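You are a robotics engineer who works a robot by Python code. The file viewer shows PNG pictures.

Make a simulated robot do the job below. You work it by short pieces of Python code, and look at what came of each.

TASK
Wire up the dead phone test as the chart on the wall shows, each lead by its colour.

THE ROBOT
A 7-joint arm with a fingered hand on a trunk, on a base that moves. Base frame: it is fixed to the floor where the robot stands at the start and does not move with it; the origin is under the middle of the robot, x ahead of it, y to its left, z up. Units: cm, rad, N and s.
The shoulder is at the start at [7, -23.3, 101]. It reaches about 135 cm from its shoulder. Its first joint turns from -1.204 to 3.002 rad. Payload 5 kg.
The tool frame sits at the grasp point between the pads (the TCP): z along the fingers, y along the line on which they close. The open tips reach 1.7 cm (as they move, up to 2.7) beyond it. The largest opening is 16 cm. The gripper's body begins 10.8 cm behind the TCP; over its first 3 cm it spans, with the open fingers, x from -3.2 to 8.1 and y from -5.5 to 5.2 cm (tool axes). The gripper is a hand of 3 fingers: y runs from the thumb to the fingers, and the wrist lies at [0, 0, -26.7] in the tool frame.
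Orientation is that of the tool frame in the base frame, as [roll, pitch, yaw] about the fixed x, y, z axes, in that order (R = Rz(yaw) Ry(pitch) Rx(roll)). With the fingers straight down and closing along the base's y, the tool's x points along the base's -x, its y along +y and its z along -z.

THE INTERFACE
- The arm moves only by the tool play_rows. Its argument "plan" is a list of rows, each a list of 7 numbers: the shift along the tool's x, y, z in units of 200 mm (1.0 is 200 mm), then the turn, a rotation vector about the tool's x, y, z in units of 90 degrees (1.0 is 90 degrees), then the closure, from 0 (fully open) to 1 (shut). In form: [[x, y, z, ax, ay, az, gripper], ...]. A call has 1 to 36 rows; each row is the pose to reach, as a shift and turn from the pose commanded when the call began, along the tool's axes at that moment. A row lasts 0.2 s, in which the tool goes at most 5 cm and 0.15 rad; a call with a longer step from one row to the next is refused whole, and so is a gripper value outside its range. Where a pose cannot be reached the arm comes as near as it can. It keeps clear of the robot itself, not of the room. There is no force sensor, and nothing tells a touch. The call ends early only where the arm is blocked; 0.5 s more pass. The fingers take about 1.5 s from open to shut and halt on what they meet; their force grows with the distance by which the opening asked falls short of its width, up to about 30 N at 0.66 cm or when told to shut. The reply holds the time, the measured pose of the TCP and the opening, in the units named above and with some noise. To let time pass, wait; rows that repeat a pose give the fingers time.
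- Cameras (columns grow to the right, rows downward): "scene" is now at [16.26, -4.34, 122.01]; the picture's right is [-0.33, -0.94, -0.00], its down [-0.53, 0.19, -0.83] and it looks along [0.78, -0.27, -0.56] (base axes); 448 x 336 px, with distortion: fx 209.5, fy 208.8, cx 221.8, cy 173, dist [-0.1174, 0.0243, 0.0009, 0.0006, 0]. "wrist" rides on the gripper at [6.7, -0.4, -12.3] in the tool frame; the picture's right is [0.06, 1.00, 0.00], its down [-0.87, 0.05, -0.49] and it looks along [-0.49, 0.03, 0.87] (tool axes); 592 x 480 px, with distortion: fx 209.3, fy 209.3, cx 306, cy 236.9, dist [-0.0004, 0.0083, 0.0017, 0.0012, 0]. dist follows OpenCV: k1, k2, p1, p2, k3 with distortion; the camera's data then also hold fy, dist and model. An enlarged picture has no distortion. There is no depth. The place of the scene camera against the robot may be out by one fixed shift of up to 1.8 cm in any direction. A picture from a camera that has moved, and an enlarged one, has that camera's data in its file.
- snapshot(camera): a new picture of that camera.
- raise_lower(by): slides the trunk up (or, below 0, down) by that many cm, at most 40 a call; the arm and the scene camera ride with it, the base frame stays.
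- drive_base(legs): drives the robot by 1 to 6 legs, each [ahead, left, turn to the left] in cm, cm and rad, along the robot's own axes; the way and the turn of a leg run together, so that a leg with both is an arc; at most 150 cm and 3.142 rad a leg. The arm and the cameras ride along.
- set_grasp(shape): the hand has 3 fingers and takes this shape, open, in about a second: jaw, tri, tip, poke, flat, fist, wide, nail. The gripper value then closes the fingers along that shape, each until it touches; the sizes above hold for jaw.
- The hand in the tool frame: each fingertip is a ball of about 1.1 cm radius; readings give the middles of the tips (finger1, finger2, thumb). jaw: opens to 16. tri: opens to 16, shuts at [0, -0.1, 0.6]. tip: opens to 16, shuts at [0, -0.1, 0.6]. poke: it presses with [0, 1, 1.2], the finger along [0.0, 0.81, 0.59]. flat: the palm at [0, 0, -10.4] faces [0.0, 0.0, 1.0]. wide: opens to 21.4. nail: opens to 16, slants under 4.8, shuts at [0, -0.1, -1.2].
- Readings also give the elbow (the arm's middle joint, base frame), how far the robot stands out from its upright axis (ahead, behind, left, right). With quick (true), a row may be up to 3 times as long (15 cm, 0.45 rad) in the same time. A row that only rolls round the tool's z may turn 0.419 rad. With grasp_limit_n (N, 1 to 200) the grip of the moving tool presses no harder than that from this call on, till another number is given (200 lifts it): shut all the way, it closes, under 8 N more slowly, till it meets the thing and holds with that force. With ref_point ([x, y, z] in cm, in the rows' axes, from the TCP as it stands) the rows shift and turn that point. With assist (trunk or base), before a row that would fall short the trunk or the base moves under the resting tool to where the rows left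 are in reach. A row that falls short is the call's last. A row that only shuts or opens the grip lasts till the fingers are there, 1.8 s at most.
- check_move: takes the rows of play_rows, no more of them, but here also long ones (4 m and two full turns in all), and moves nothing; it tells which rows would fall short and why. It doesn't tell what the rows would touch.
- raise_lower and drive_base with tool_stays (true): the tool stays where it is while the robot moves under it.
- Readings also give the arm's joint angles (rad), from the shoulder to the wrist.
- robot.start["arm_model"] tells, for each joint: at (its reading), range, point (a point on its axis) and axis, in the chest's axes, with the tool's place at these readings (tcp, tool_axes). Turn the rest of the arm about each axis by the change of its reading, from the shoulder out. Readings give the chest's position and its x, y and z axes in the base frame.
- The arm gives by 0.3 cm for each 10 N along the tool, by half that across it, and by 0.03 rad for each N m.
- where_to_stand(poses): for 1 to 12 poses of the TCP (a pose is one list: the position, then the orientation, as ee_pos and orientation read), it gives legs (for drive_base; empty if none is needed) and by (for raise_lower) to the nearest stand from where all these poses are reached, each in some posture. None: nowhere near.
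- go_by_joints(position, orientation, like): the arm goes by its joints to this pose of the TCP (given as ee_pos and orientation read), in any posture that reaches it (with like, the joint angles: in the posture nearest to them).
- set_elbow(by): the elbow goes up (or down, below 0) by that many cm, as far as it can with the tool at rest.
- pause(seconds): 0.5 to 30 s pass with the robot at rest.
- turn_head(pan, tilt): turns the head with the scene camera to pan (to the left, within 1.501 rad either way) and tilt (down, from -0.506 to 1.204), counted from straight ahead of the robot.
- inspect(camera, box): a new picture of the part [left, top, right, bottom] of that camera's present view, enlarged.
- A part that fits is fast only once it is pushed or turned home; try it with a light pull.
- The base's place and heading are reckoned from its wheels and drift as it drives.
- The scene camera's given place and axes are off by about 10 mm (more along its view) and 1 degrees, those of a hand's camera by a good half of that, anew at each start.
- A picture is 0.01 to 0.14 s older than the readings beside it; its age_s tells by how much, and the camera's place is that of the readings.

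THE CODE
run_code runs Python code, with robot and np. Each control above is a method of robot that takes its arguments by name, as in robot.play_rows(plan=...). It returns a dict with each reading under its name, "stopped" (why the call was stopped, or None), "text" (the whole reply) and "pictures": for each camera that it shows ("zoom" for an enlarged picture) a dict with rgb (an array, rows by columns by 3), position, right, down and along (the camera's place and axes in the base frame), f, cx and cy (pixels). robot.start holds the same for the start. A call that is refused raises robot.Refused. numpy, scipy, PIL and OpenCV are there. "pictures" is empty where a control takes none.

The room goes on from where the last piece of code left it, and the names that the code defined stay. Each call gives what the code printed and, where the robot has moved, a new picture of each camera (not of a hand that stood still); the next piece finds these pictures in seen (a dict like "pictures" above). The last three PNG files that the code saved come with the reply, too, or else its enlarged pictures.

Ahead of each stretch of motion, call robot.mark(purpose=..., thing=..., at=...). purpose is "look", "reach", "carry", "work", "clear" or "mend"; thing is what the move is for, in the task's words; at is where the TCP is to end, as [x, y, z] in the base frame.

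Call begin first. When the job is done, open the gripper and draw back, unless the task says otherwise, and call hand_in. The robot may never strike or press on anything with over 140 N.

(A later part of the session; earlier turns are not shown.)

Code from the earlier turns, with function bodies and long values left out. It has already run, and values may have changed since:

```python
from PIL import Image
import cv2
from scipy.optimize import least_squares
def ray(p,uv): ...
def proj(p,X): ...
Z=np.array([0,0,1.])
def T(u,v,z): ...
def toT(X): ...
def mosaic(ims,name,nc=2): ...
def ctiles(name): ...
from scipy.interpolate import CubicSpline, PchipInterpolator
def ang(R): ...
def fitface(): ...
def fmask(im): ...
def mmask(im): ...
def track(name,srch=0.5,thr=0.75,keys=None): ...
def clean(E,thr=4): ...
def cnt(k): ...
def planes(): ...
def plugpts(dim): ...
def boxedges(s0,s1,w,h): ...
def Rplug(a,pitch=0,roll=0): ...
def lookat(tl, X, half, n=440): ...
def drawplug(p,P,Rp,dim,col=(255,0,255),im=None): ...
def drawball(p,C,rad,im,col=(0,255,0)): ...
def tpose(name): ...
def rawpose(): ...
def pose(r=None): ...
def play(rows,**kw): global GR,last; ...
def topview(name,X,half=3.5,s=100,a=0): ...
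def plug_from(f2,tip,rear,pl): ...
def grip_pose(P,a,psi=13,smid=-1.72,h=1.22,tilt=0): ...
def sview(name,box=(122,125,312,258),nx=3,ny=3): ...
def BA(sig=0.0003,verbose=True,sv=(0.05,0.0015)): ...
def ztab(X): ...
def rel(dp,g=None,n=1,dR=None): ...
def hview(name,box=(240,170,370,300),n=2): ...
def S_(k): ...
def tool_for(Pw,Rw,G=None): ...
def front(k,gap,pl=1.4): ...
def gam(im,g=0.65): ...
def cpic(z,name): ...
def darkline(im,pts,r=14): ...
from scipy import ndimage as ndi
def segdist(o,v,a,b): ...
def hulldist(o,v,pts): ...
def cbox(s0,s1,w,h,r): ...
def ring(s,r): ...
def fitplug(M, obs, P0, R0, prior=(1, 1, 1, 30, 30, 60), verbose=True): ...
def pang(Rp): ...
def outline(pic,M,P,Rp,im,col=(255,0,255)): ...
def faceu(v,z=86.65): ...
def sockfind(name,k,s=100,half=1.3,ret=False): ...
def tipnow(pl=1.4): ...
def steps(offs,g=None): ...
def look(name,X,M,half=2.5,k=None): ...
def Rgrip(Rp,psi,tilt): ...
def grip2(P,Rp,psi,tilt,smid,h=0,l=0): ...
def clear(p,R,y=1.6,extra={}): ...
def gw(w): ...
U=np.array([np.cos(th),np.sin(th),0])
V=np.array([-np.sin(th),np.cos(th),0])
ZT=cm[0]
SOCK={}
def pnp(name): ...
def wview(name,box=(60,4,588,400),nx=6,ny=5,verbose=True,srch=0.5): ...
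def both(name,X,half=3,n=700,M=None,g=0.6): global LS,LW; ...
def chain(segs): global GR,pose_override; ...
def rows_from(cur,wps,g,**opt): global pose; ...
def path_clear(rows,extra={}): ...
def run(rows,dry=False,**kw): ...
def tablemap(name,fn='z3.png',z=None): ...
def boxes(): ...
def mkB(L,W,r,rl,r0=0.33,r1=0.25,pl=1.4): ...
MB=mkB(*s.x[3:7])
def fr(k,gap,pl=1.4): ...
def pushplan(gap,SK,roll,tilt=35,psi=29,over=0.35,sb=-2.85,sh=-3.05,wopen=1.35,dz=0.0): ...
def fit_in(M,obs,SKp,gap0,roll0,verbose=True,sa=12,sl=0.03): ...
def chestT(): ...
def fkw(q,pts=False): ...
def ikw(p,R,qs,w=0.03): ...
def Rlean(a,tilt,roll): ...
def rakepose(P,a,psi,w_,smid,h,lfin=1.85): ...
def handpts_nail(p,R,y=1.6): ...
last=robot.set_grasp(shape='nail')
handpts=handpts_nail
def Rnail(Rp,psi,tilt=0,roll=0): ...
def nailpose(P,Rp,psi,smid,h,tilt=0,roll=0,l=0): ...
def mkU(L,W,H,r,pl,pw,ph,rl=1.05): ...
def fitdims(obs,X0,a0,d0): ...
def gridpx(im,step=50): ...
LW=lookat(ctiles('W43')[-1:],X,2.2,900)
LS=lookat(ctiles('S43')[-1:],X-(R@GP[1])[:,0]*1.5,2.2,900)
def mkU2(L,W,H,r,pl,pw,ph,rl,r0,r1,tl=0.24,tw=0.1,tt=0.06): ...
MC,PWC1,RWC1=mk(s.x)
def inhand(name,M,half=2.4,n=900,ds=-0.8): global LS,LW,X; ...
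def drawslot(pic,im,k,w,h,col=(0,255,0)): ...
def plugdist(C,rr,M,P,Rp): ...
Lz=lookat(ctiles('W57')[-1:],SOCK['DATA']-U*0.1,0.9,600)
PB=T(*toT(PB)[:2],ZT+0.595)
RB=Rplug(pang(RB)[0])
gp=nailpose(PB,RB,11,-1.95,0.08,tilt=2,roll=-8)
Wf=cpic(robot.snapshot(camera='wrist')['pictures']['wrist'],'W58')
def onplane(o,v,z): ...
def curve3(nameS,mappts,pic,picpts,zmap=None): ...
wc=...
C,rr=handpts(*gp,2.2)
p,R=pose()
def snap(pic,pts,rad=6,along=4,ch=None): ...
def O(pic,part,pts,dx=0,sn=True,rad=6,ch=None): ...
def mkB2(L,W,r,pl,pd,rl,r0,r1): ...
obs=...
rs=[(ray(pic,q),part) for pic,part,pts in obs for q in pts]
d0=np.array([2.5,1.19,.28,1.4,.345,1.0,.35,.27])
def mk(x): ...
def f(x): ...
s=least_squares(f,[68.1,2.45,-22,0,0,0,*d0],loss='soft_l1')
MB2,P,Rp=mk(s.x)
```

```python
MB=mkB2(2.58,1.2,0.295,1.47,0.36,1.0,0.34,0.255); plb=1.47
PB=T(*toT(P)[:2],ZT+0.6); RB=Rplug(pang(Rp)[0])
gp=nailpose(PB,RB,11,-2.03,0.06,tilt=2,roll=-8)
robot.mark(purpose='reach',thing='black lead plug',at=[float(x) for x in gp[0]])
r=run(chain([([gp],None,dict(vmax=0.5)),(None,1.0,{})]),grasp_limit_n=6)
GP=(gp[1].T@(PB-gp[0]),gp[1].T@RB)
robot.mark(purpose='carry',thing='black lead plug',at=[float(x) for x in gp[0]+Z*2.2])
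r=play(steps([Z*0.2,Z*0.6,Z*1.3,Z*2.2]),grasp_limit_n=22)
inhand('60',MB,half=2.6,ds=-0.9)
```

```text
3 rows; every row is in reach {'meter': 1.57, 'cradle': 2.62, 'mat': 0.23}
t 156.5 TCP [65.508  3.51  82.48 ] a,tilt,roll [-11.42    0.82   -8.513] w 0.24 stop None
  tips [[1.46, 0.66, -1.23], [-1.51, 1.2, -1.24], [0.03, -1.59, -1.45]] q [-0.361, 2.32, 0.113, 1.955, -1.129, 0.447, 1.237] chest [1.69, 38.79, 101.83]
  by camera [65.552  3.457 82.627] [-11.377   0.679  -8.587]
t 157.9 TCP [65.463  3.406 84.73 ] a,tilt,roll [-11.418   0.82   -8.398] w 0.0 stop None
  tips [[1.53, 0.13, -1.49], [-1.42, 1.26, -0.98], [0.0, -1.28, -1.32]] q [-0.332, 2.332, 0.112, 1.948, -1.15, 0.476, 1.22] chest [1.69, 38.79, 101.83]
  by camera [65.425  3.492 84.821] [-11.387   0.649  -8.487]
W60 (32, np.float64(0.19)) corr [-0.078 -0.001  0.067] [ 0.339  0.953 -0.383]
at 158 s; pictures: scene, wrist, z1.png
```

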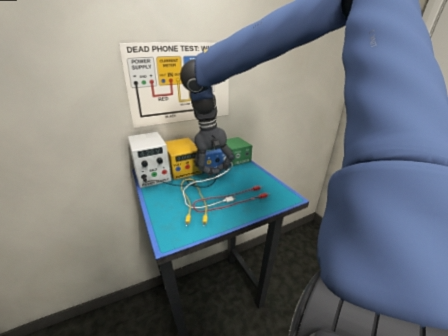

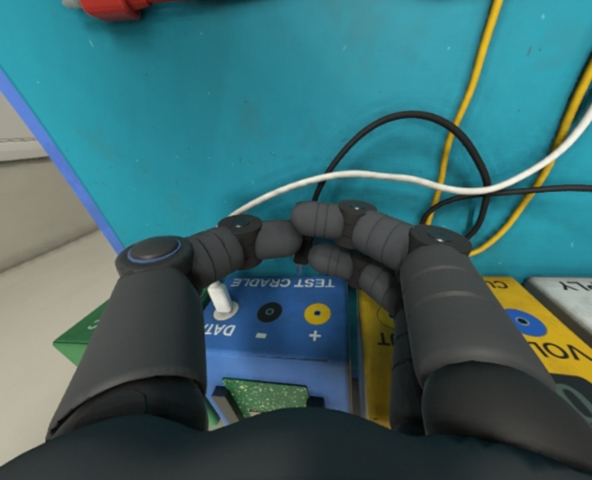

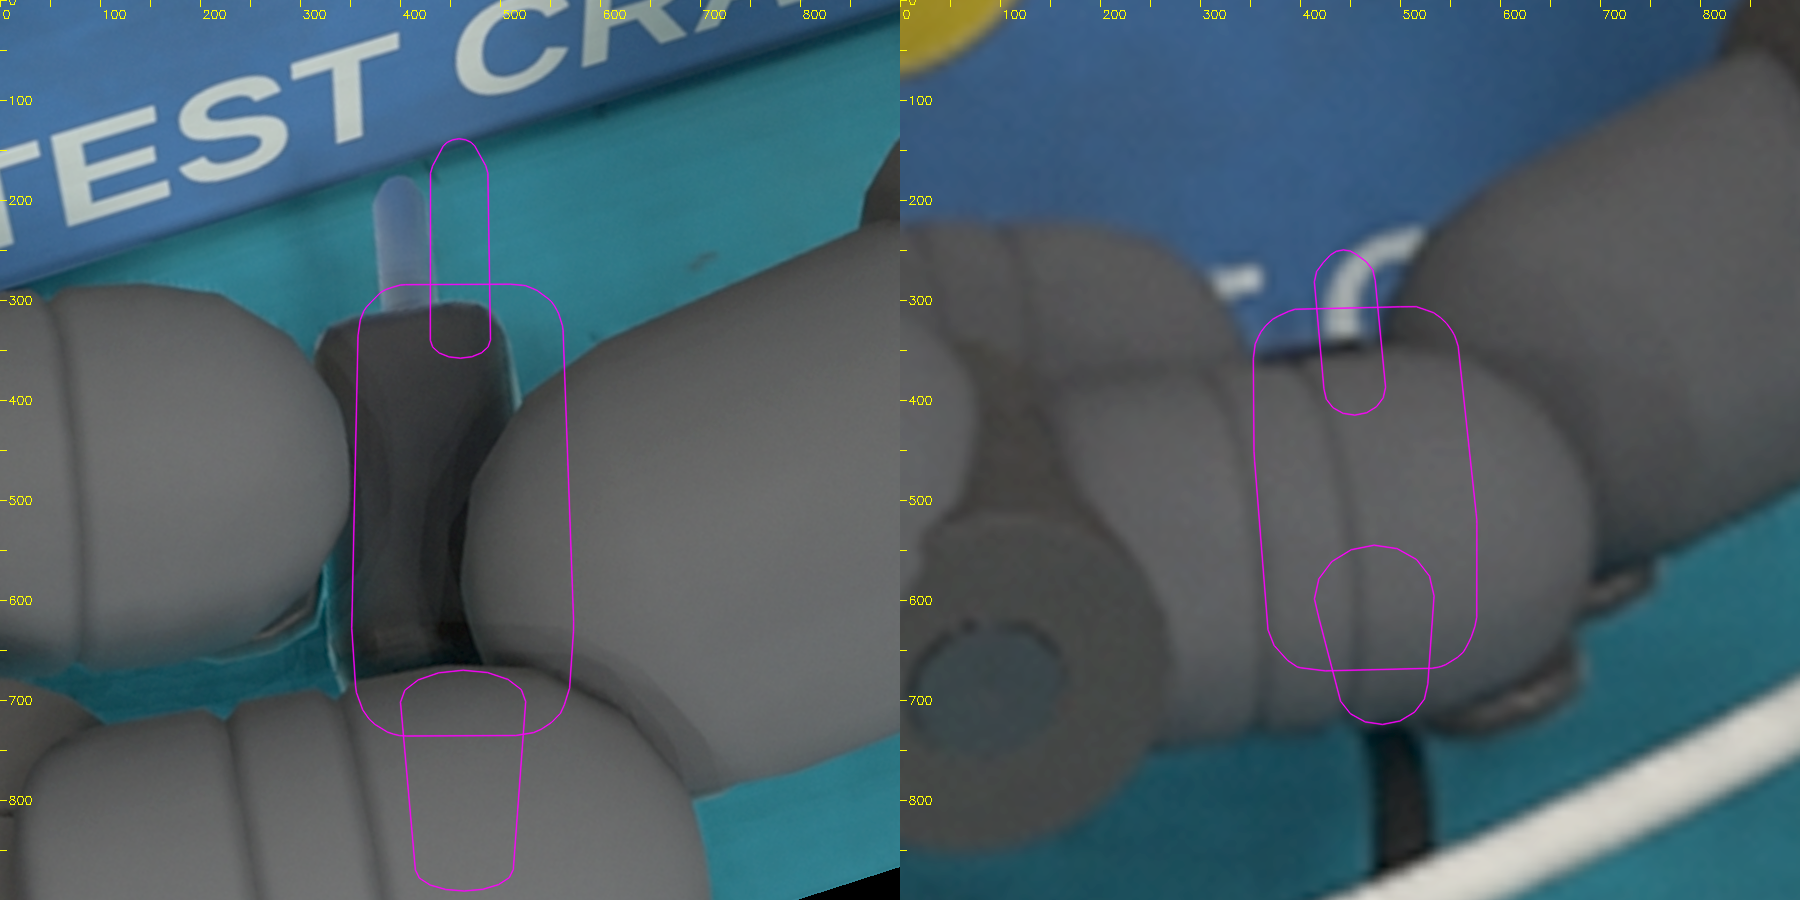

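```python
obs=[O(LW,'body',[(360,314),(450,302),(490,309),(510,345),(518,385),(322,333),(325,585),(328,630),(335,670)],ch=1),
 O(LW,'pin',[(375,220),(379,280),(429,220),(435,280),(398,177)],ch=1),
 O(LS,'body',[(1290,349),(1330,343)],900,rad=6,ch=1)]
p,R=pose()
P,Rp=fitplug(MB,obs,p+R@GP[0],R@GP[1],prior=(.5,.5,.5,20,15,25))
P_,Rp_=fitplug(MB,obs[:-1],p+R@GP[0],R@GP[1],prior=(.5,.5,.5,20,15,25))
for t in last['fingertips']: print((Rp.T@(p+R@np.array(t)-P)).round(2))
mosaic([gridpx(outline(l,MB,P,Rp,gam(l['rgb'],0.5))) for l in (LW,LS)],'z1.png')
```

```text
res [ 0.   -0.01  0.    0.01  0.01  0.    0.02 -0.01 -0.    0.01  0.    0.    0.    0.   -0.02  0.01]
front [68.193  2.667 84.613] tip [69.588  2.21  84.541] a,pitch,roll [-18.129  -2.84   -7.864] sig [0.029 0.027 0.039] [0.409 0.967 2.879]
res [ 0.   -0.01  0.   -0.    0.    0.    0.02 -0.01 -0.01 -0.    0.    0.    0.    0.  ]
front [68.078  2.712 84.761] tip [69.474  2.257 84.678] a,pitch,roll [-18.038  -3.253  -6.885] sig [0.109 0.101 0.178] [0.488 1.067 2.939]
[-4.5  -0.17  1.36]
[-1.66  1.27  1.06]
[-2.81 -1.41  1.33]
at 158 s; pictures: z1.png
```

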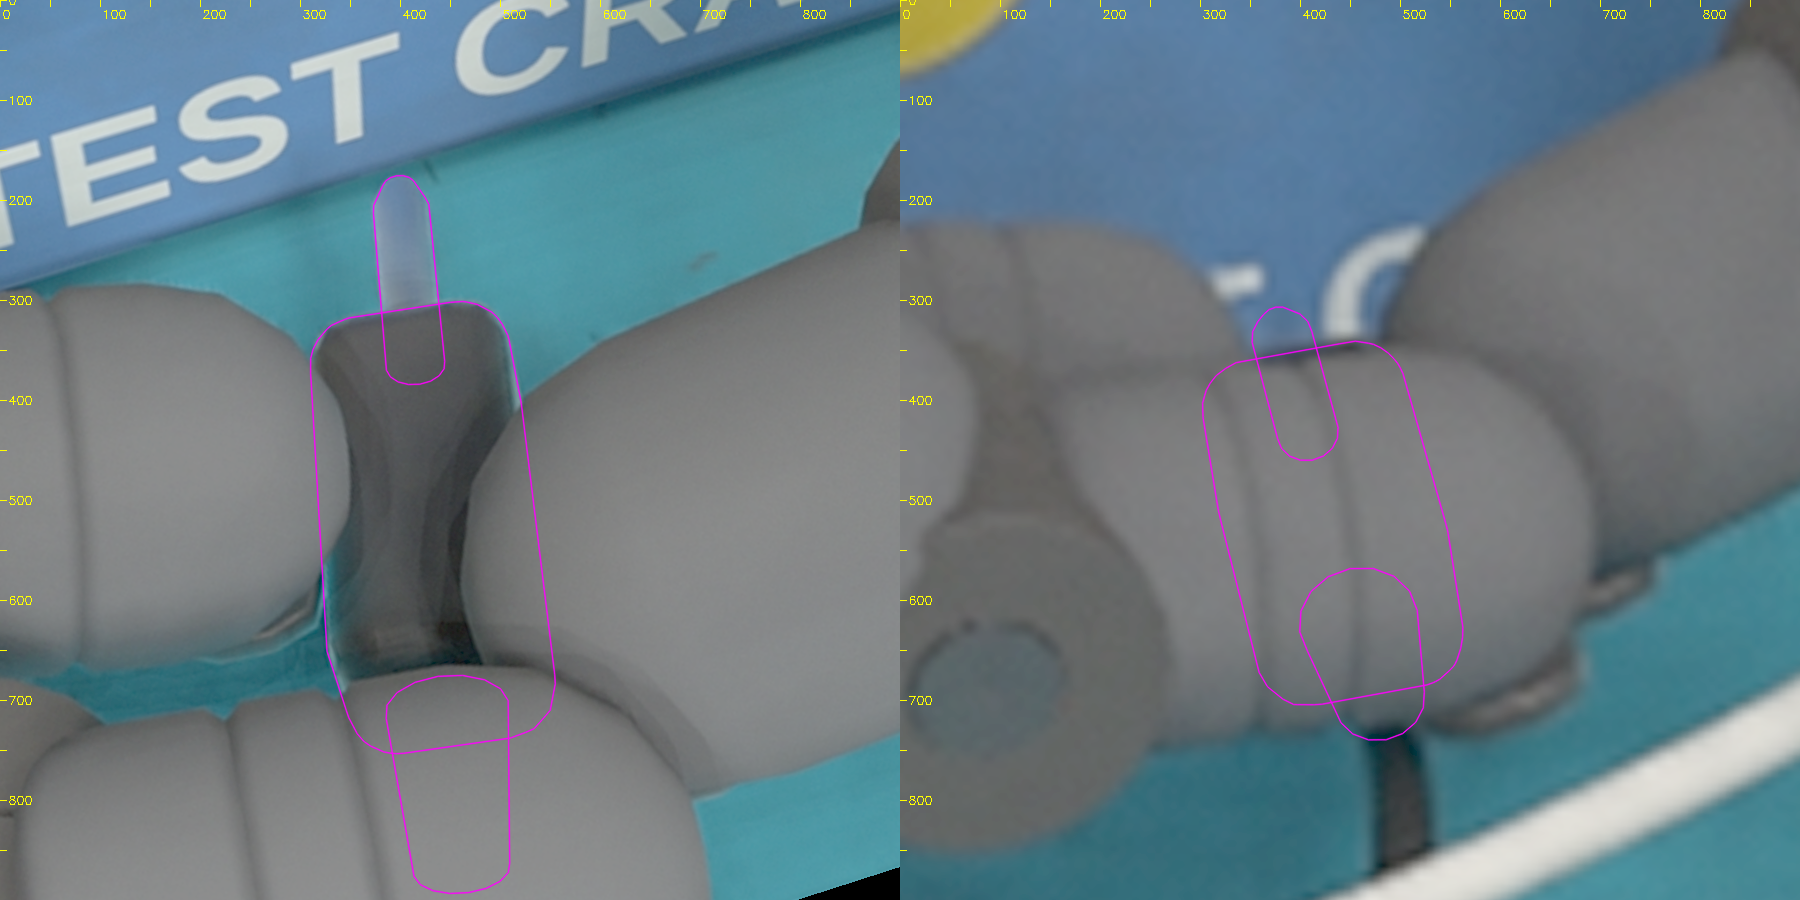

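```python
GP=(R.T@(P-p),R.T@Rp); pl=plb
w3=tool_for(fr('C-',0.6,pl),Rplug(0,0,-14)); w1=tool_for(fr('C-',1.5,pl)+V*1.2-Z*0.3,Rplug(-7,-1,-12))
wf=tool_for(SOCK['C-'],Rplug(0,0,-14)); print(ang(wf[1]),clear(*wf,1.4),plugdist(*handpts(*wf,1.4),MC,SOCK['DATA'],Rplug(0)),plugdist(*handpts(*wf,2.2),MC,SOCK['DATA'],Rplug(0)))
robot.mark(purpose='carry',thing='black lead plug',at=[float(x) for x in w3[0]])
r=run(chain([([w1,w3],None,dict(vmax=1.2,wmax=0.08))]))
inhand('61',MB,half=2.6,ds=-0.3)
```

```text
[  6.505   2.861 -14.875] {'meter': 1.02, 'cradle': 0.51, 'board': 2.71, 'reader': 2.4, 'mat': 3.86} 0.8458886610594711 0.7437350041390192
7 rows; every row is in reach {'meter': 2.12, 'cradle': 2.57, 'mat': 2.75}
t 159.8 TCP [66.55   0.114 86.64 ] a,tilt,roll [  6.061   3.005 -14.855] w 0.0 stop None
  tips [[1.54, -0.08, -1.38], [-1.49, 1.44, -0.77], [0.05, -1.21, -1.35]] q [-0.293, 2.339, 0.089, 1.969, -1.194, 0.356, 0.901] chest [1.72, 38.8, 101.97]
  by camera [66.587  0.054 86.655] [  6.118   2.913 -14.73 ]
W61 (29, np.float64(0.16)) corr [-0.073  0.051  0.058] [2.961 0.053 0.034]
at 160 s; pictures: scene, wrist, z1.png
```

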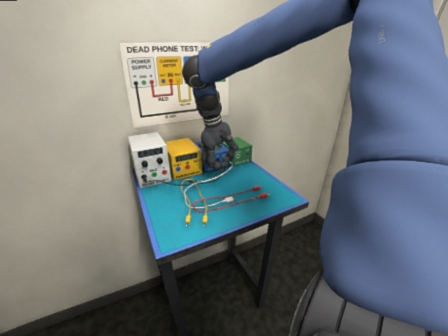

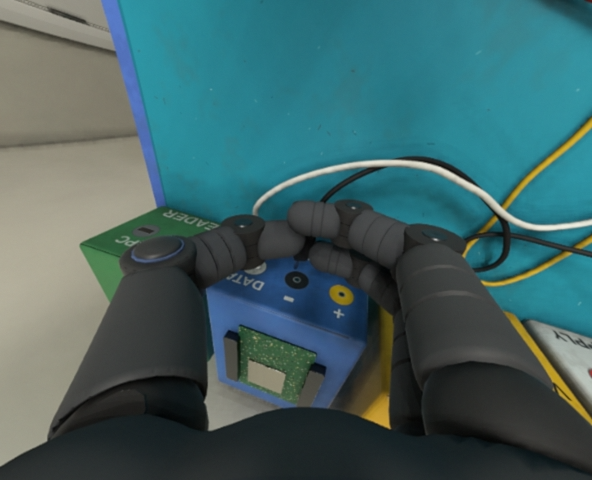

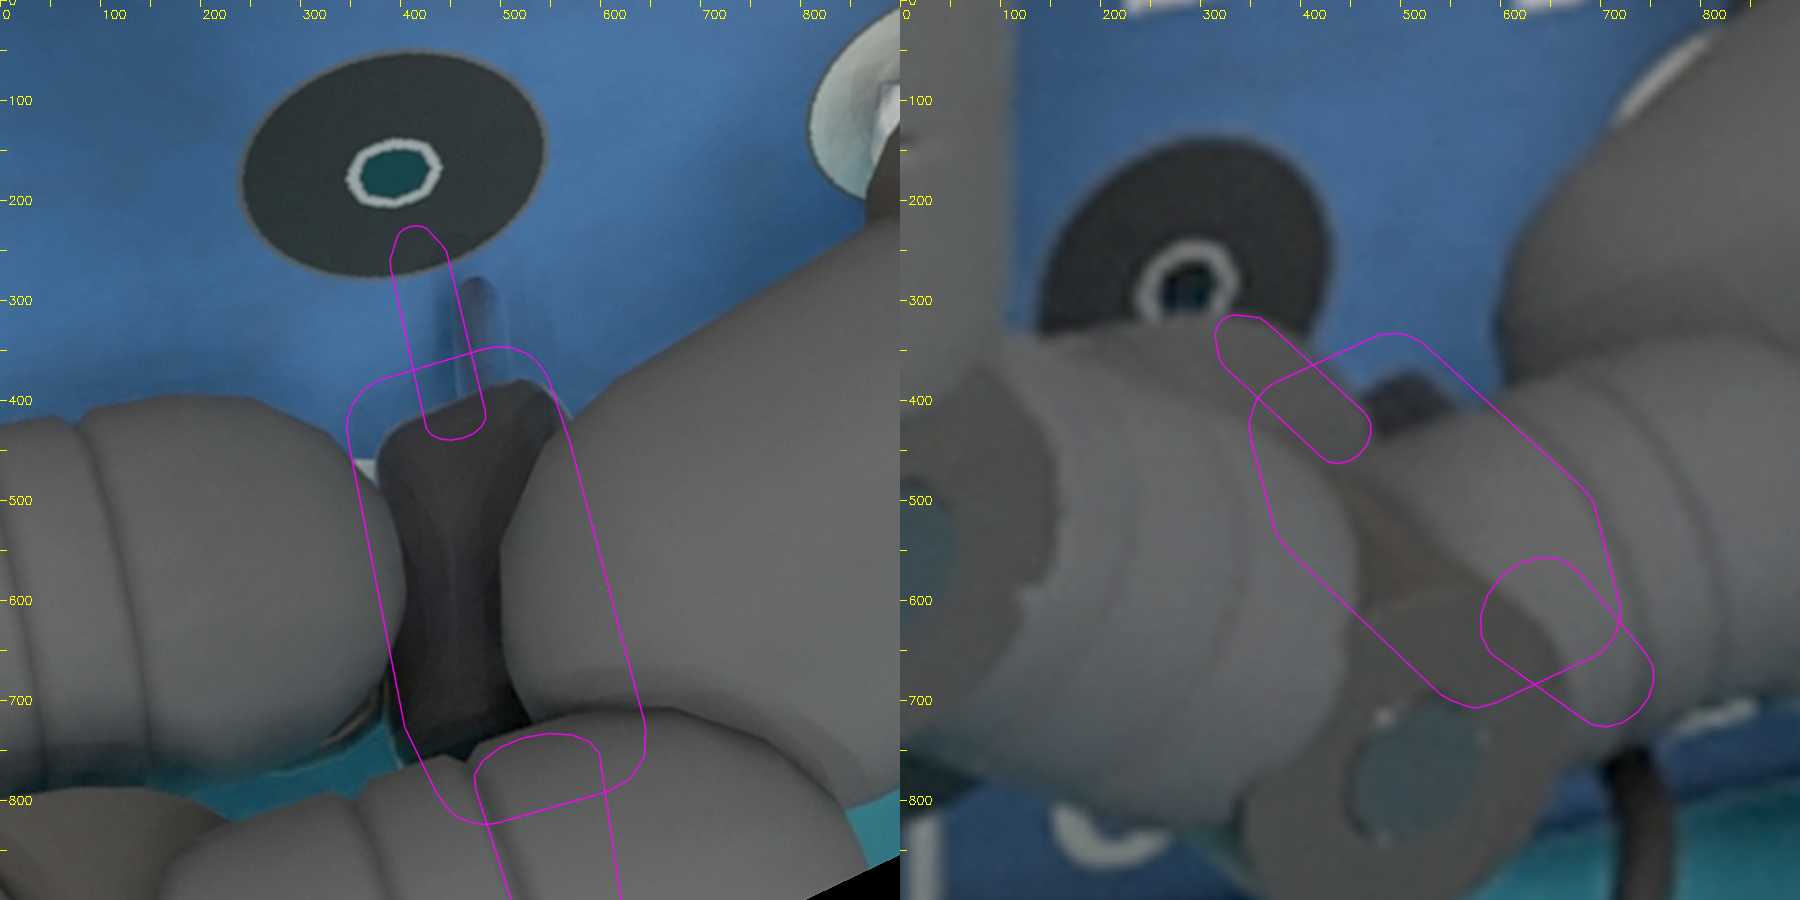

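```python
mosaic([gridpx(gam(l['rgb'],0.5)) for l in (LW,LS)],'z2.png')
obs=[O(LW,'body',[(420,414),(505,384),(535,383),(558,402),(385,437),(378,465),(388,690),(392,735),(400,762)],ch=1),
 O(LW,'pin',[(452,320),(456,380),(478,277),(500,320),(503,370)],sn=False),
 O(LS,'body',[(1380,385),(1410,370),(1440,387)],900,rad=6,ch=1)]
p,R=pose()
P,Rp=fitplug(MB,obs,p+R@GP[0],R@GP[1],prior=(.5,.5,.5,20,15,25))
P_,Rp_=fitplug(MB,obs[:-1],p+R@GP[0],R@GP[1],prior=(.5,.5,.5,20,15,25))
for t in last['fingertips']: print((Rp.T@(p+R@np.array(t)-P)).round(2))
mosaic([gridpx(outline(l,MB,P,Rp,gam(l['rgb'],0.5))) for l in (LW,LS)],'z1.png')
```

```text
res [-0.01  0.02  0.   -0.01 -0.01 -0.02  0.01  0.01 -0.01 -0.02 -0.02  0.   -0.04 -0.05 -0.02 -0.    0.01]
front [69.443 -0.111 86.249] tip [70.895 -0.293 86.109] a,pitch,roll [ -7.144  -5.431 -21.523] sig [0.028 0.021 0.03 ] [0.496 0.883 3.029]
res [-0.01  0.01  0.    0.01 -0.01 -0.02  0.01  0.   -0.   -0.02 -0.02  0.   -0.03 -0.05]
front [69.588 -0.137 86.089] tip [71.041 -0.323 85.958] a,pitch,roll [ -7.28   -5.109 -23.509] sig [0.156 0.096 0.202] [0.749 1.    3.336]
[-4.55 -0.81  1.02]
[-1.82  1.28  1.21]
[-2.89 -1.65  1.21]
at 160 s; pictures: z2.png, z1.png
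```

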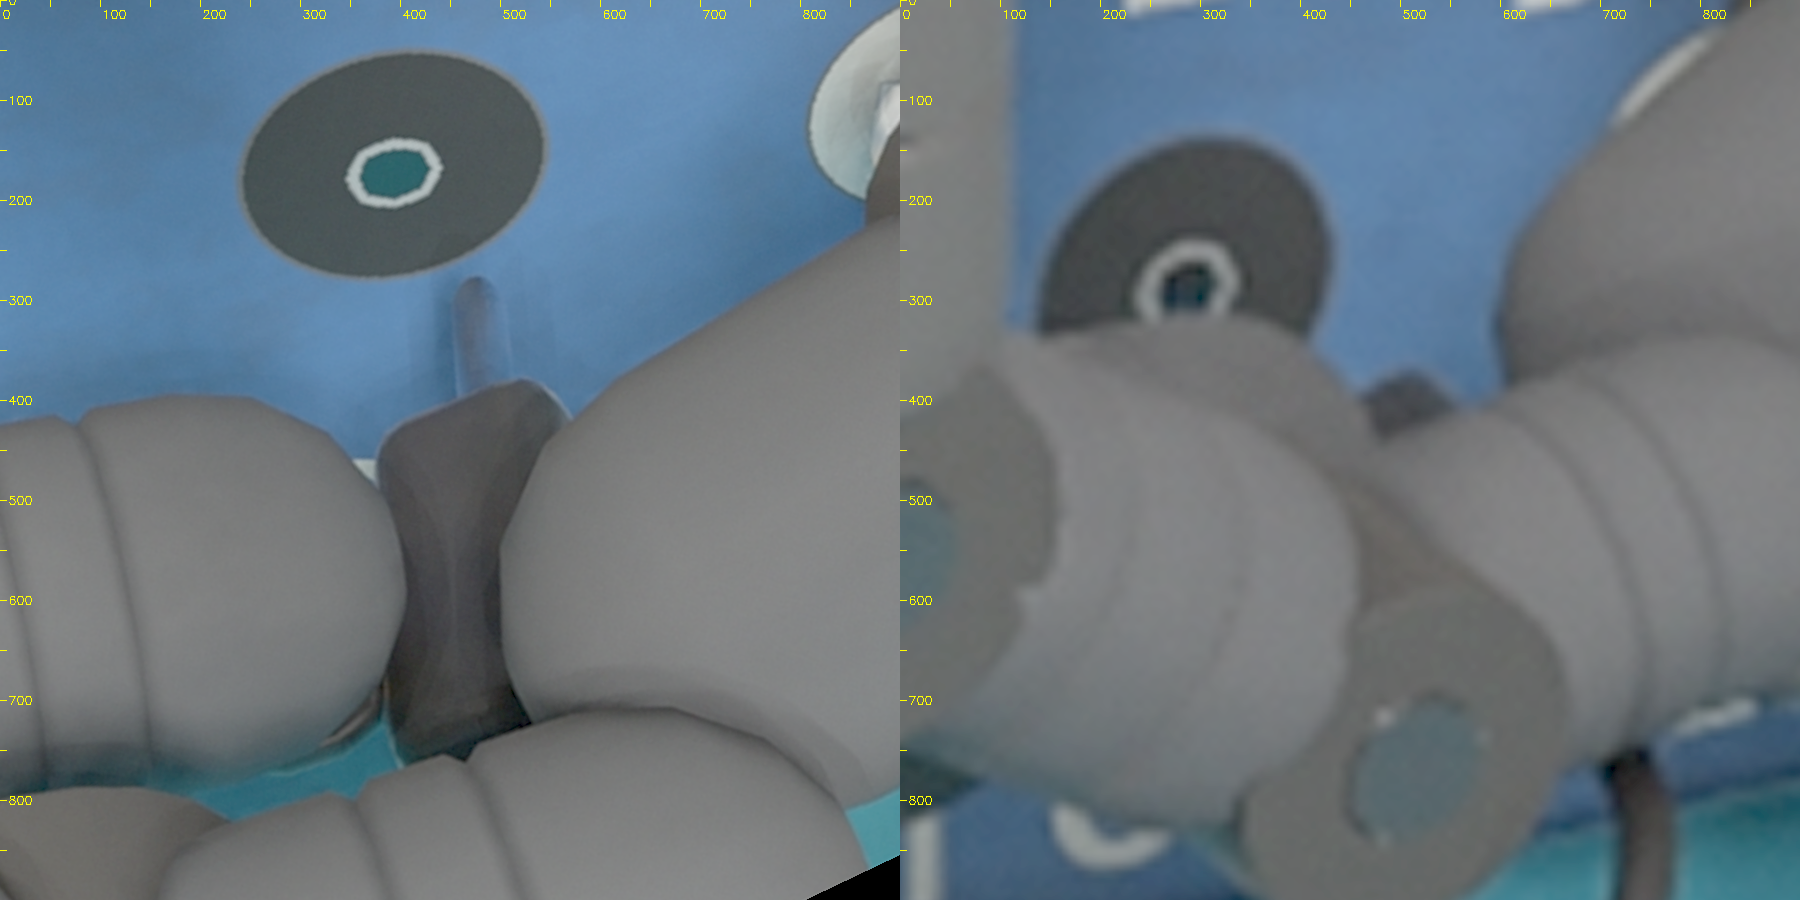

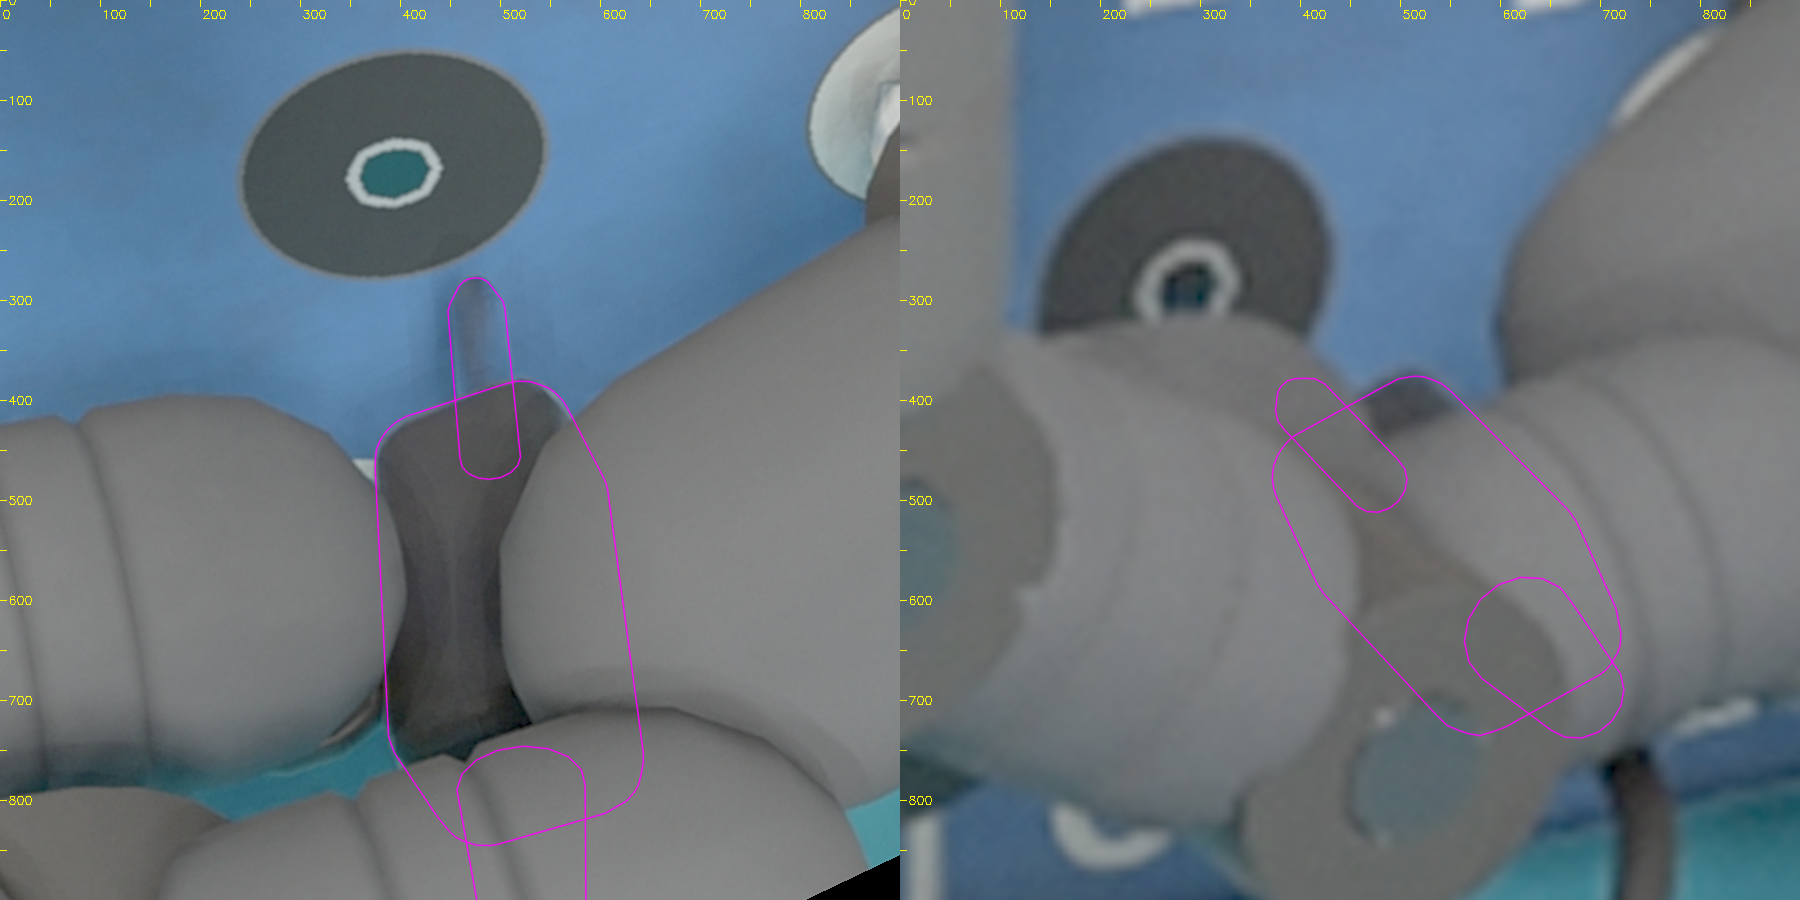

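```python
GP=(R.T@(P-p),R.T@Rp)
w=tool_for(fr('C-',0.27,pl),Rplug(0,0,-20)); wf=tool_for(SOCK['C-'],Rplug(0,0,-20)); print(ang(wf[1]),clear(*wf,1.4),plugdist(*handpts(*wf,1.4),MC,SOCK['DATA'],Rplug(0)))
robot.mark(purpose='carry',thing='black lead plug',at=[float(x) for x in w[0]])
r=run(chain([([w],None,dict(vmax=0.4,wmax=0.06))]))
def mouth(name,k,half=0.9,g=0.5):
    global Lz
    Lz=lookat(ctiles('W'+name)[-1:],SOCK[k]-U*0.1,half,800); im=gridpx(gam(Lz['rgb'],g)); Image.fromarray(im).save('z2.png')
inhand('62',MB,half=2.6,ds=-0.1); print('tip',toT(tipnow(pl)),pang(pose()[1]@GP[1])); mouth('62','C-')
```

```text
[ 11.724   8.738 -14.426] {'meter': 1.93, 'cradle': 0.79, 'board': 2.99, 'reader': 2.21, 'mat': 3.82} 0.8326290684865536
5 rows; every row is in reach {'cradle': 2.49, 'mat': 3.84}
t 161.1 TCP [66.724 -0.161 86.61 ] a,tilt,roll [ 11.755   8.964 -14.256] w 0.0 stop None
  tips [[1.54, -0.08, -1.38], [-1.49, 1.44, -0.77], [0.05, -1.21, -1.35]] q [-0.201, 2.283, 0.051, 2.037, -1.143, 0.241, 0.827] chest [1.63, 38.71, 101.89]
  by camera [66.814 -0.155 86.74 ] [ 11.69    8.859 -14.136]
W62 (36, np.float64(0.18)) corr [-0.057  0.059  0.052] [1.533 0.309 0.475]
tip [71.174  0.066 86.625] [ -0.035  -0.025 -19.683]
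at 161 s; pictures: scene, wrist, z1.png, z2.png
```

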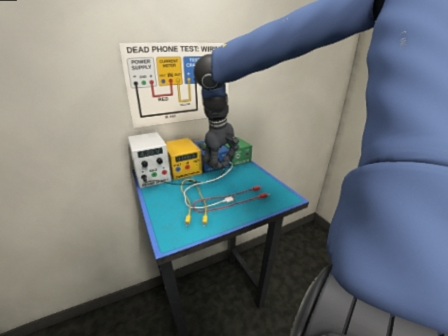

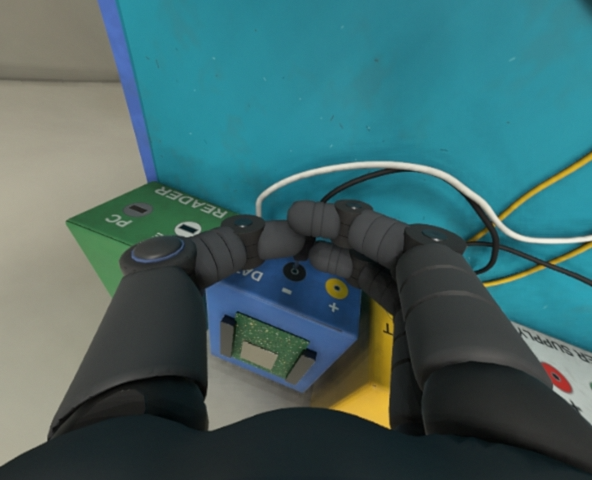

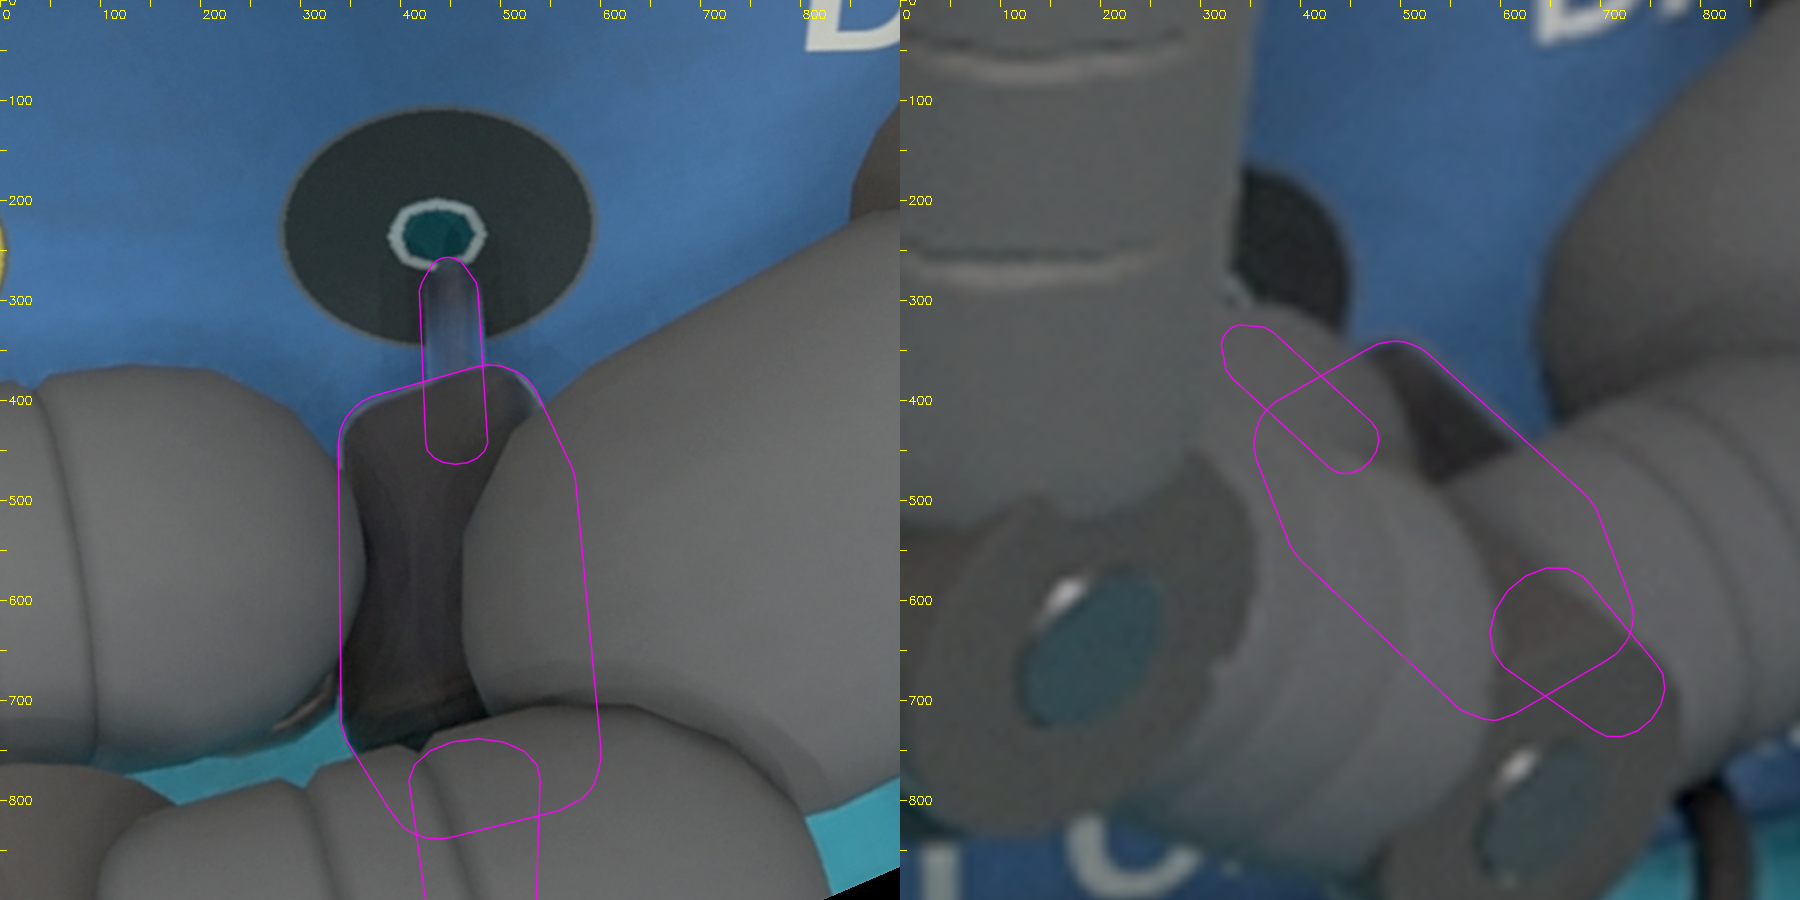

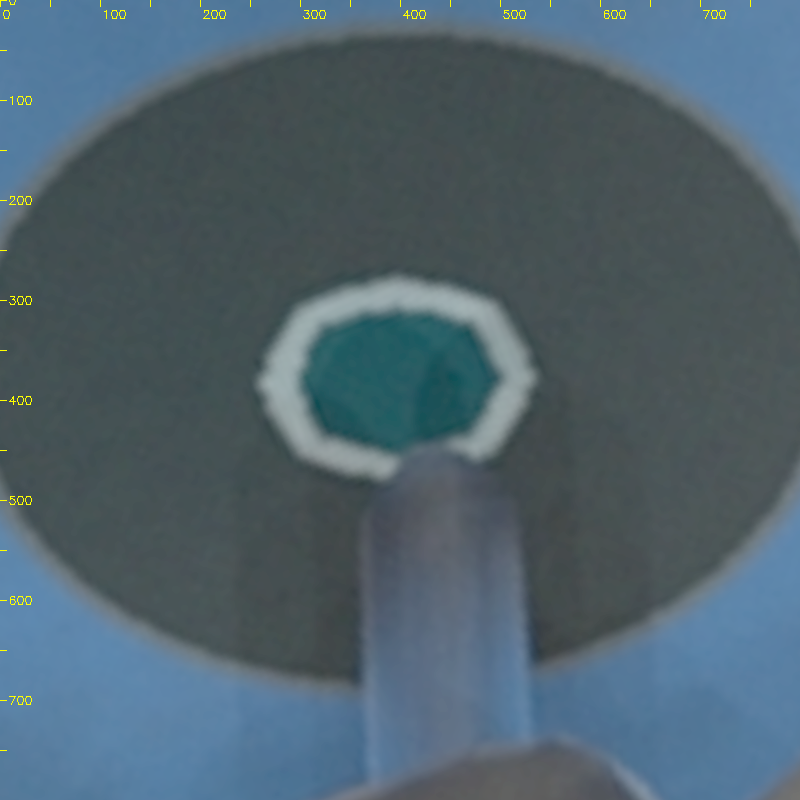

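```python
c=V*0.075+Z*0.01
robot.mark(purpose='work',thing='black lead plug',at=[float(x) for x in wf[0]])
r=play(steps([c+U*0.15,c+U*0.42,c+U*0.72]))
inhand('63',MB,half=2.6,ds=-0.3); print('tip',toT(tipnow(pl)),pang(pose()[1]@GP[1])); mouth('63','C-')
```

```text
t 162.0 TCP [67.701  0.089 86.69 ] a,tilt,roll [ 11.746   8.968 -14.313] w 0.0 stop None
  tips [[1.54, -0.08, -1.38], [-1.49, 1.44, -0.77], [0.05, -1.21, -1.35]] q [-0.216, 2.288, 0.059, 2.021, -1.14, 0.246, 0.822] chest [1.67, 38.74, 101.89]
  by camera [67.582  0.001 86.817] [ 11.57    8.91  -14.148]
W63 (30, np.float64(0.18)) corr [-0.1    0.014  0.011] [ 1.953  1.103 -1.039]
tip [71.884  0.183 86.703] [ -0.058  -0.017 -19.715]
at 162 s; pictures: scene, wrist, z1.png, z2.png
```

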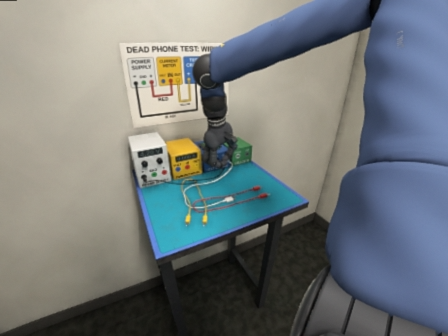

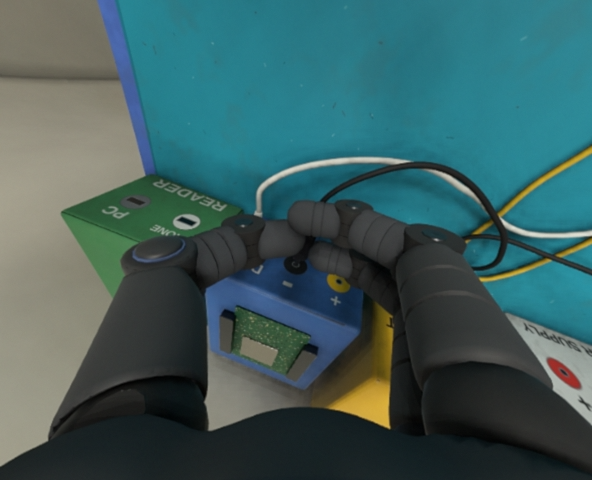

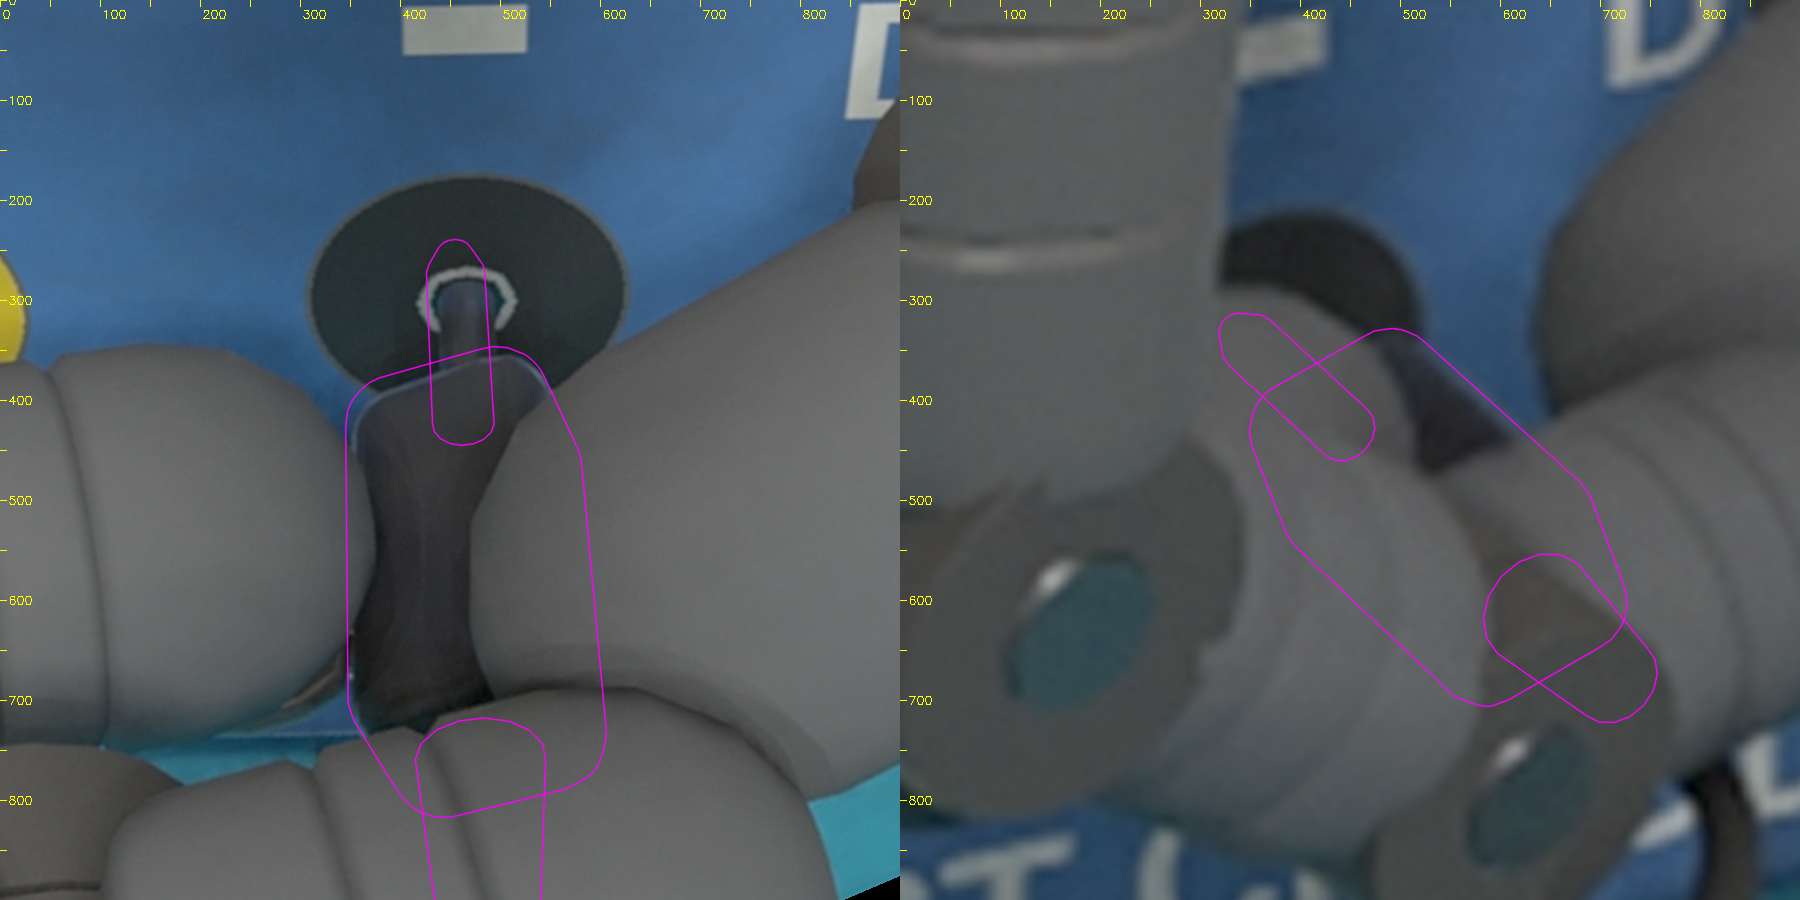

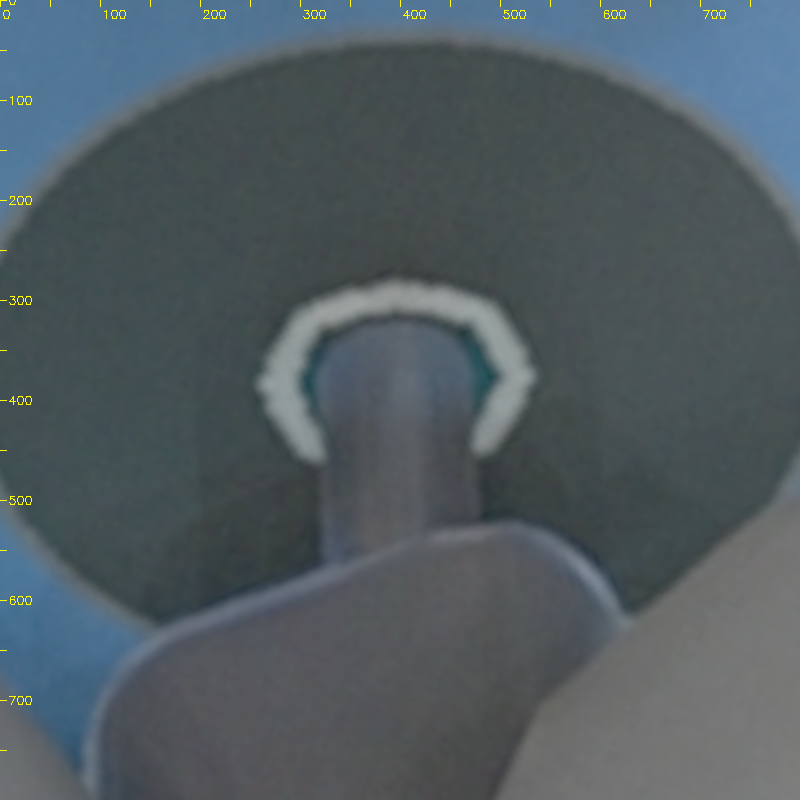

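```python
c=-V*0.05-Z*0.06; d=U-Z*0.06-V*0.02
r=play(steps([c+d*0.2,c+d*0.5,c+d*0.8,c+d*1.1]))
inhand('64',MB,half=2.6,ds=-0.6); print('tip',toT(tipnow(pl)),pang(pose()[1]@GP[1])); mouth('64','C-',1.2)
```

```text
t 163.6 TCP [68.443 -0.153 86.61 ] a,tilt,roll [ 11.792   8.838 -14.204] w 0.0 stop None
  tips [[1.54, -0.08, -1.38], [-1.49, 1.44, -0.77], [-0.03, -1.18, -1.16]] q [-0.237, 2.292, 0.065, 1.998, -1.134, 0.248, 0.81] chest [1.59, 38.77, 102.0]
  by camera [68.567 -0.069 86.612] [ 11.827   8.723 -14.178]
W64 (26, np.float64(0.2)) corr [-0.07   0.012 -0.048] [1.244 0.005 0.519]
tip [72.851  0.126 86.536] [  0.062  -0.12  -19.758]
at 164 s; pictures: scene, wrist, z1.png, z2.png
```

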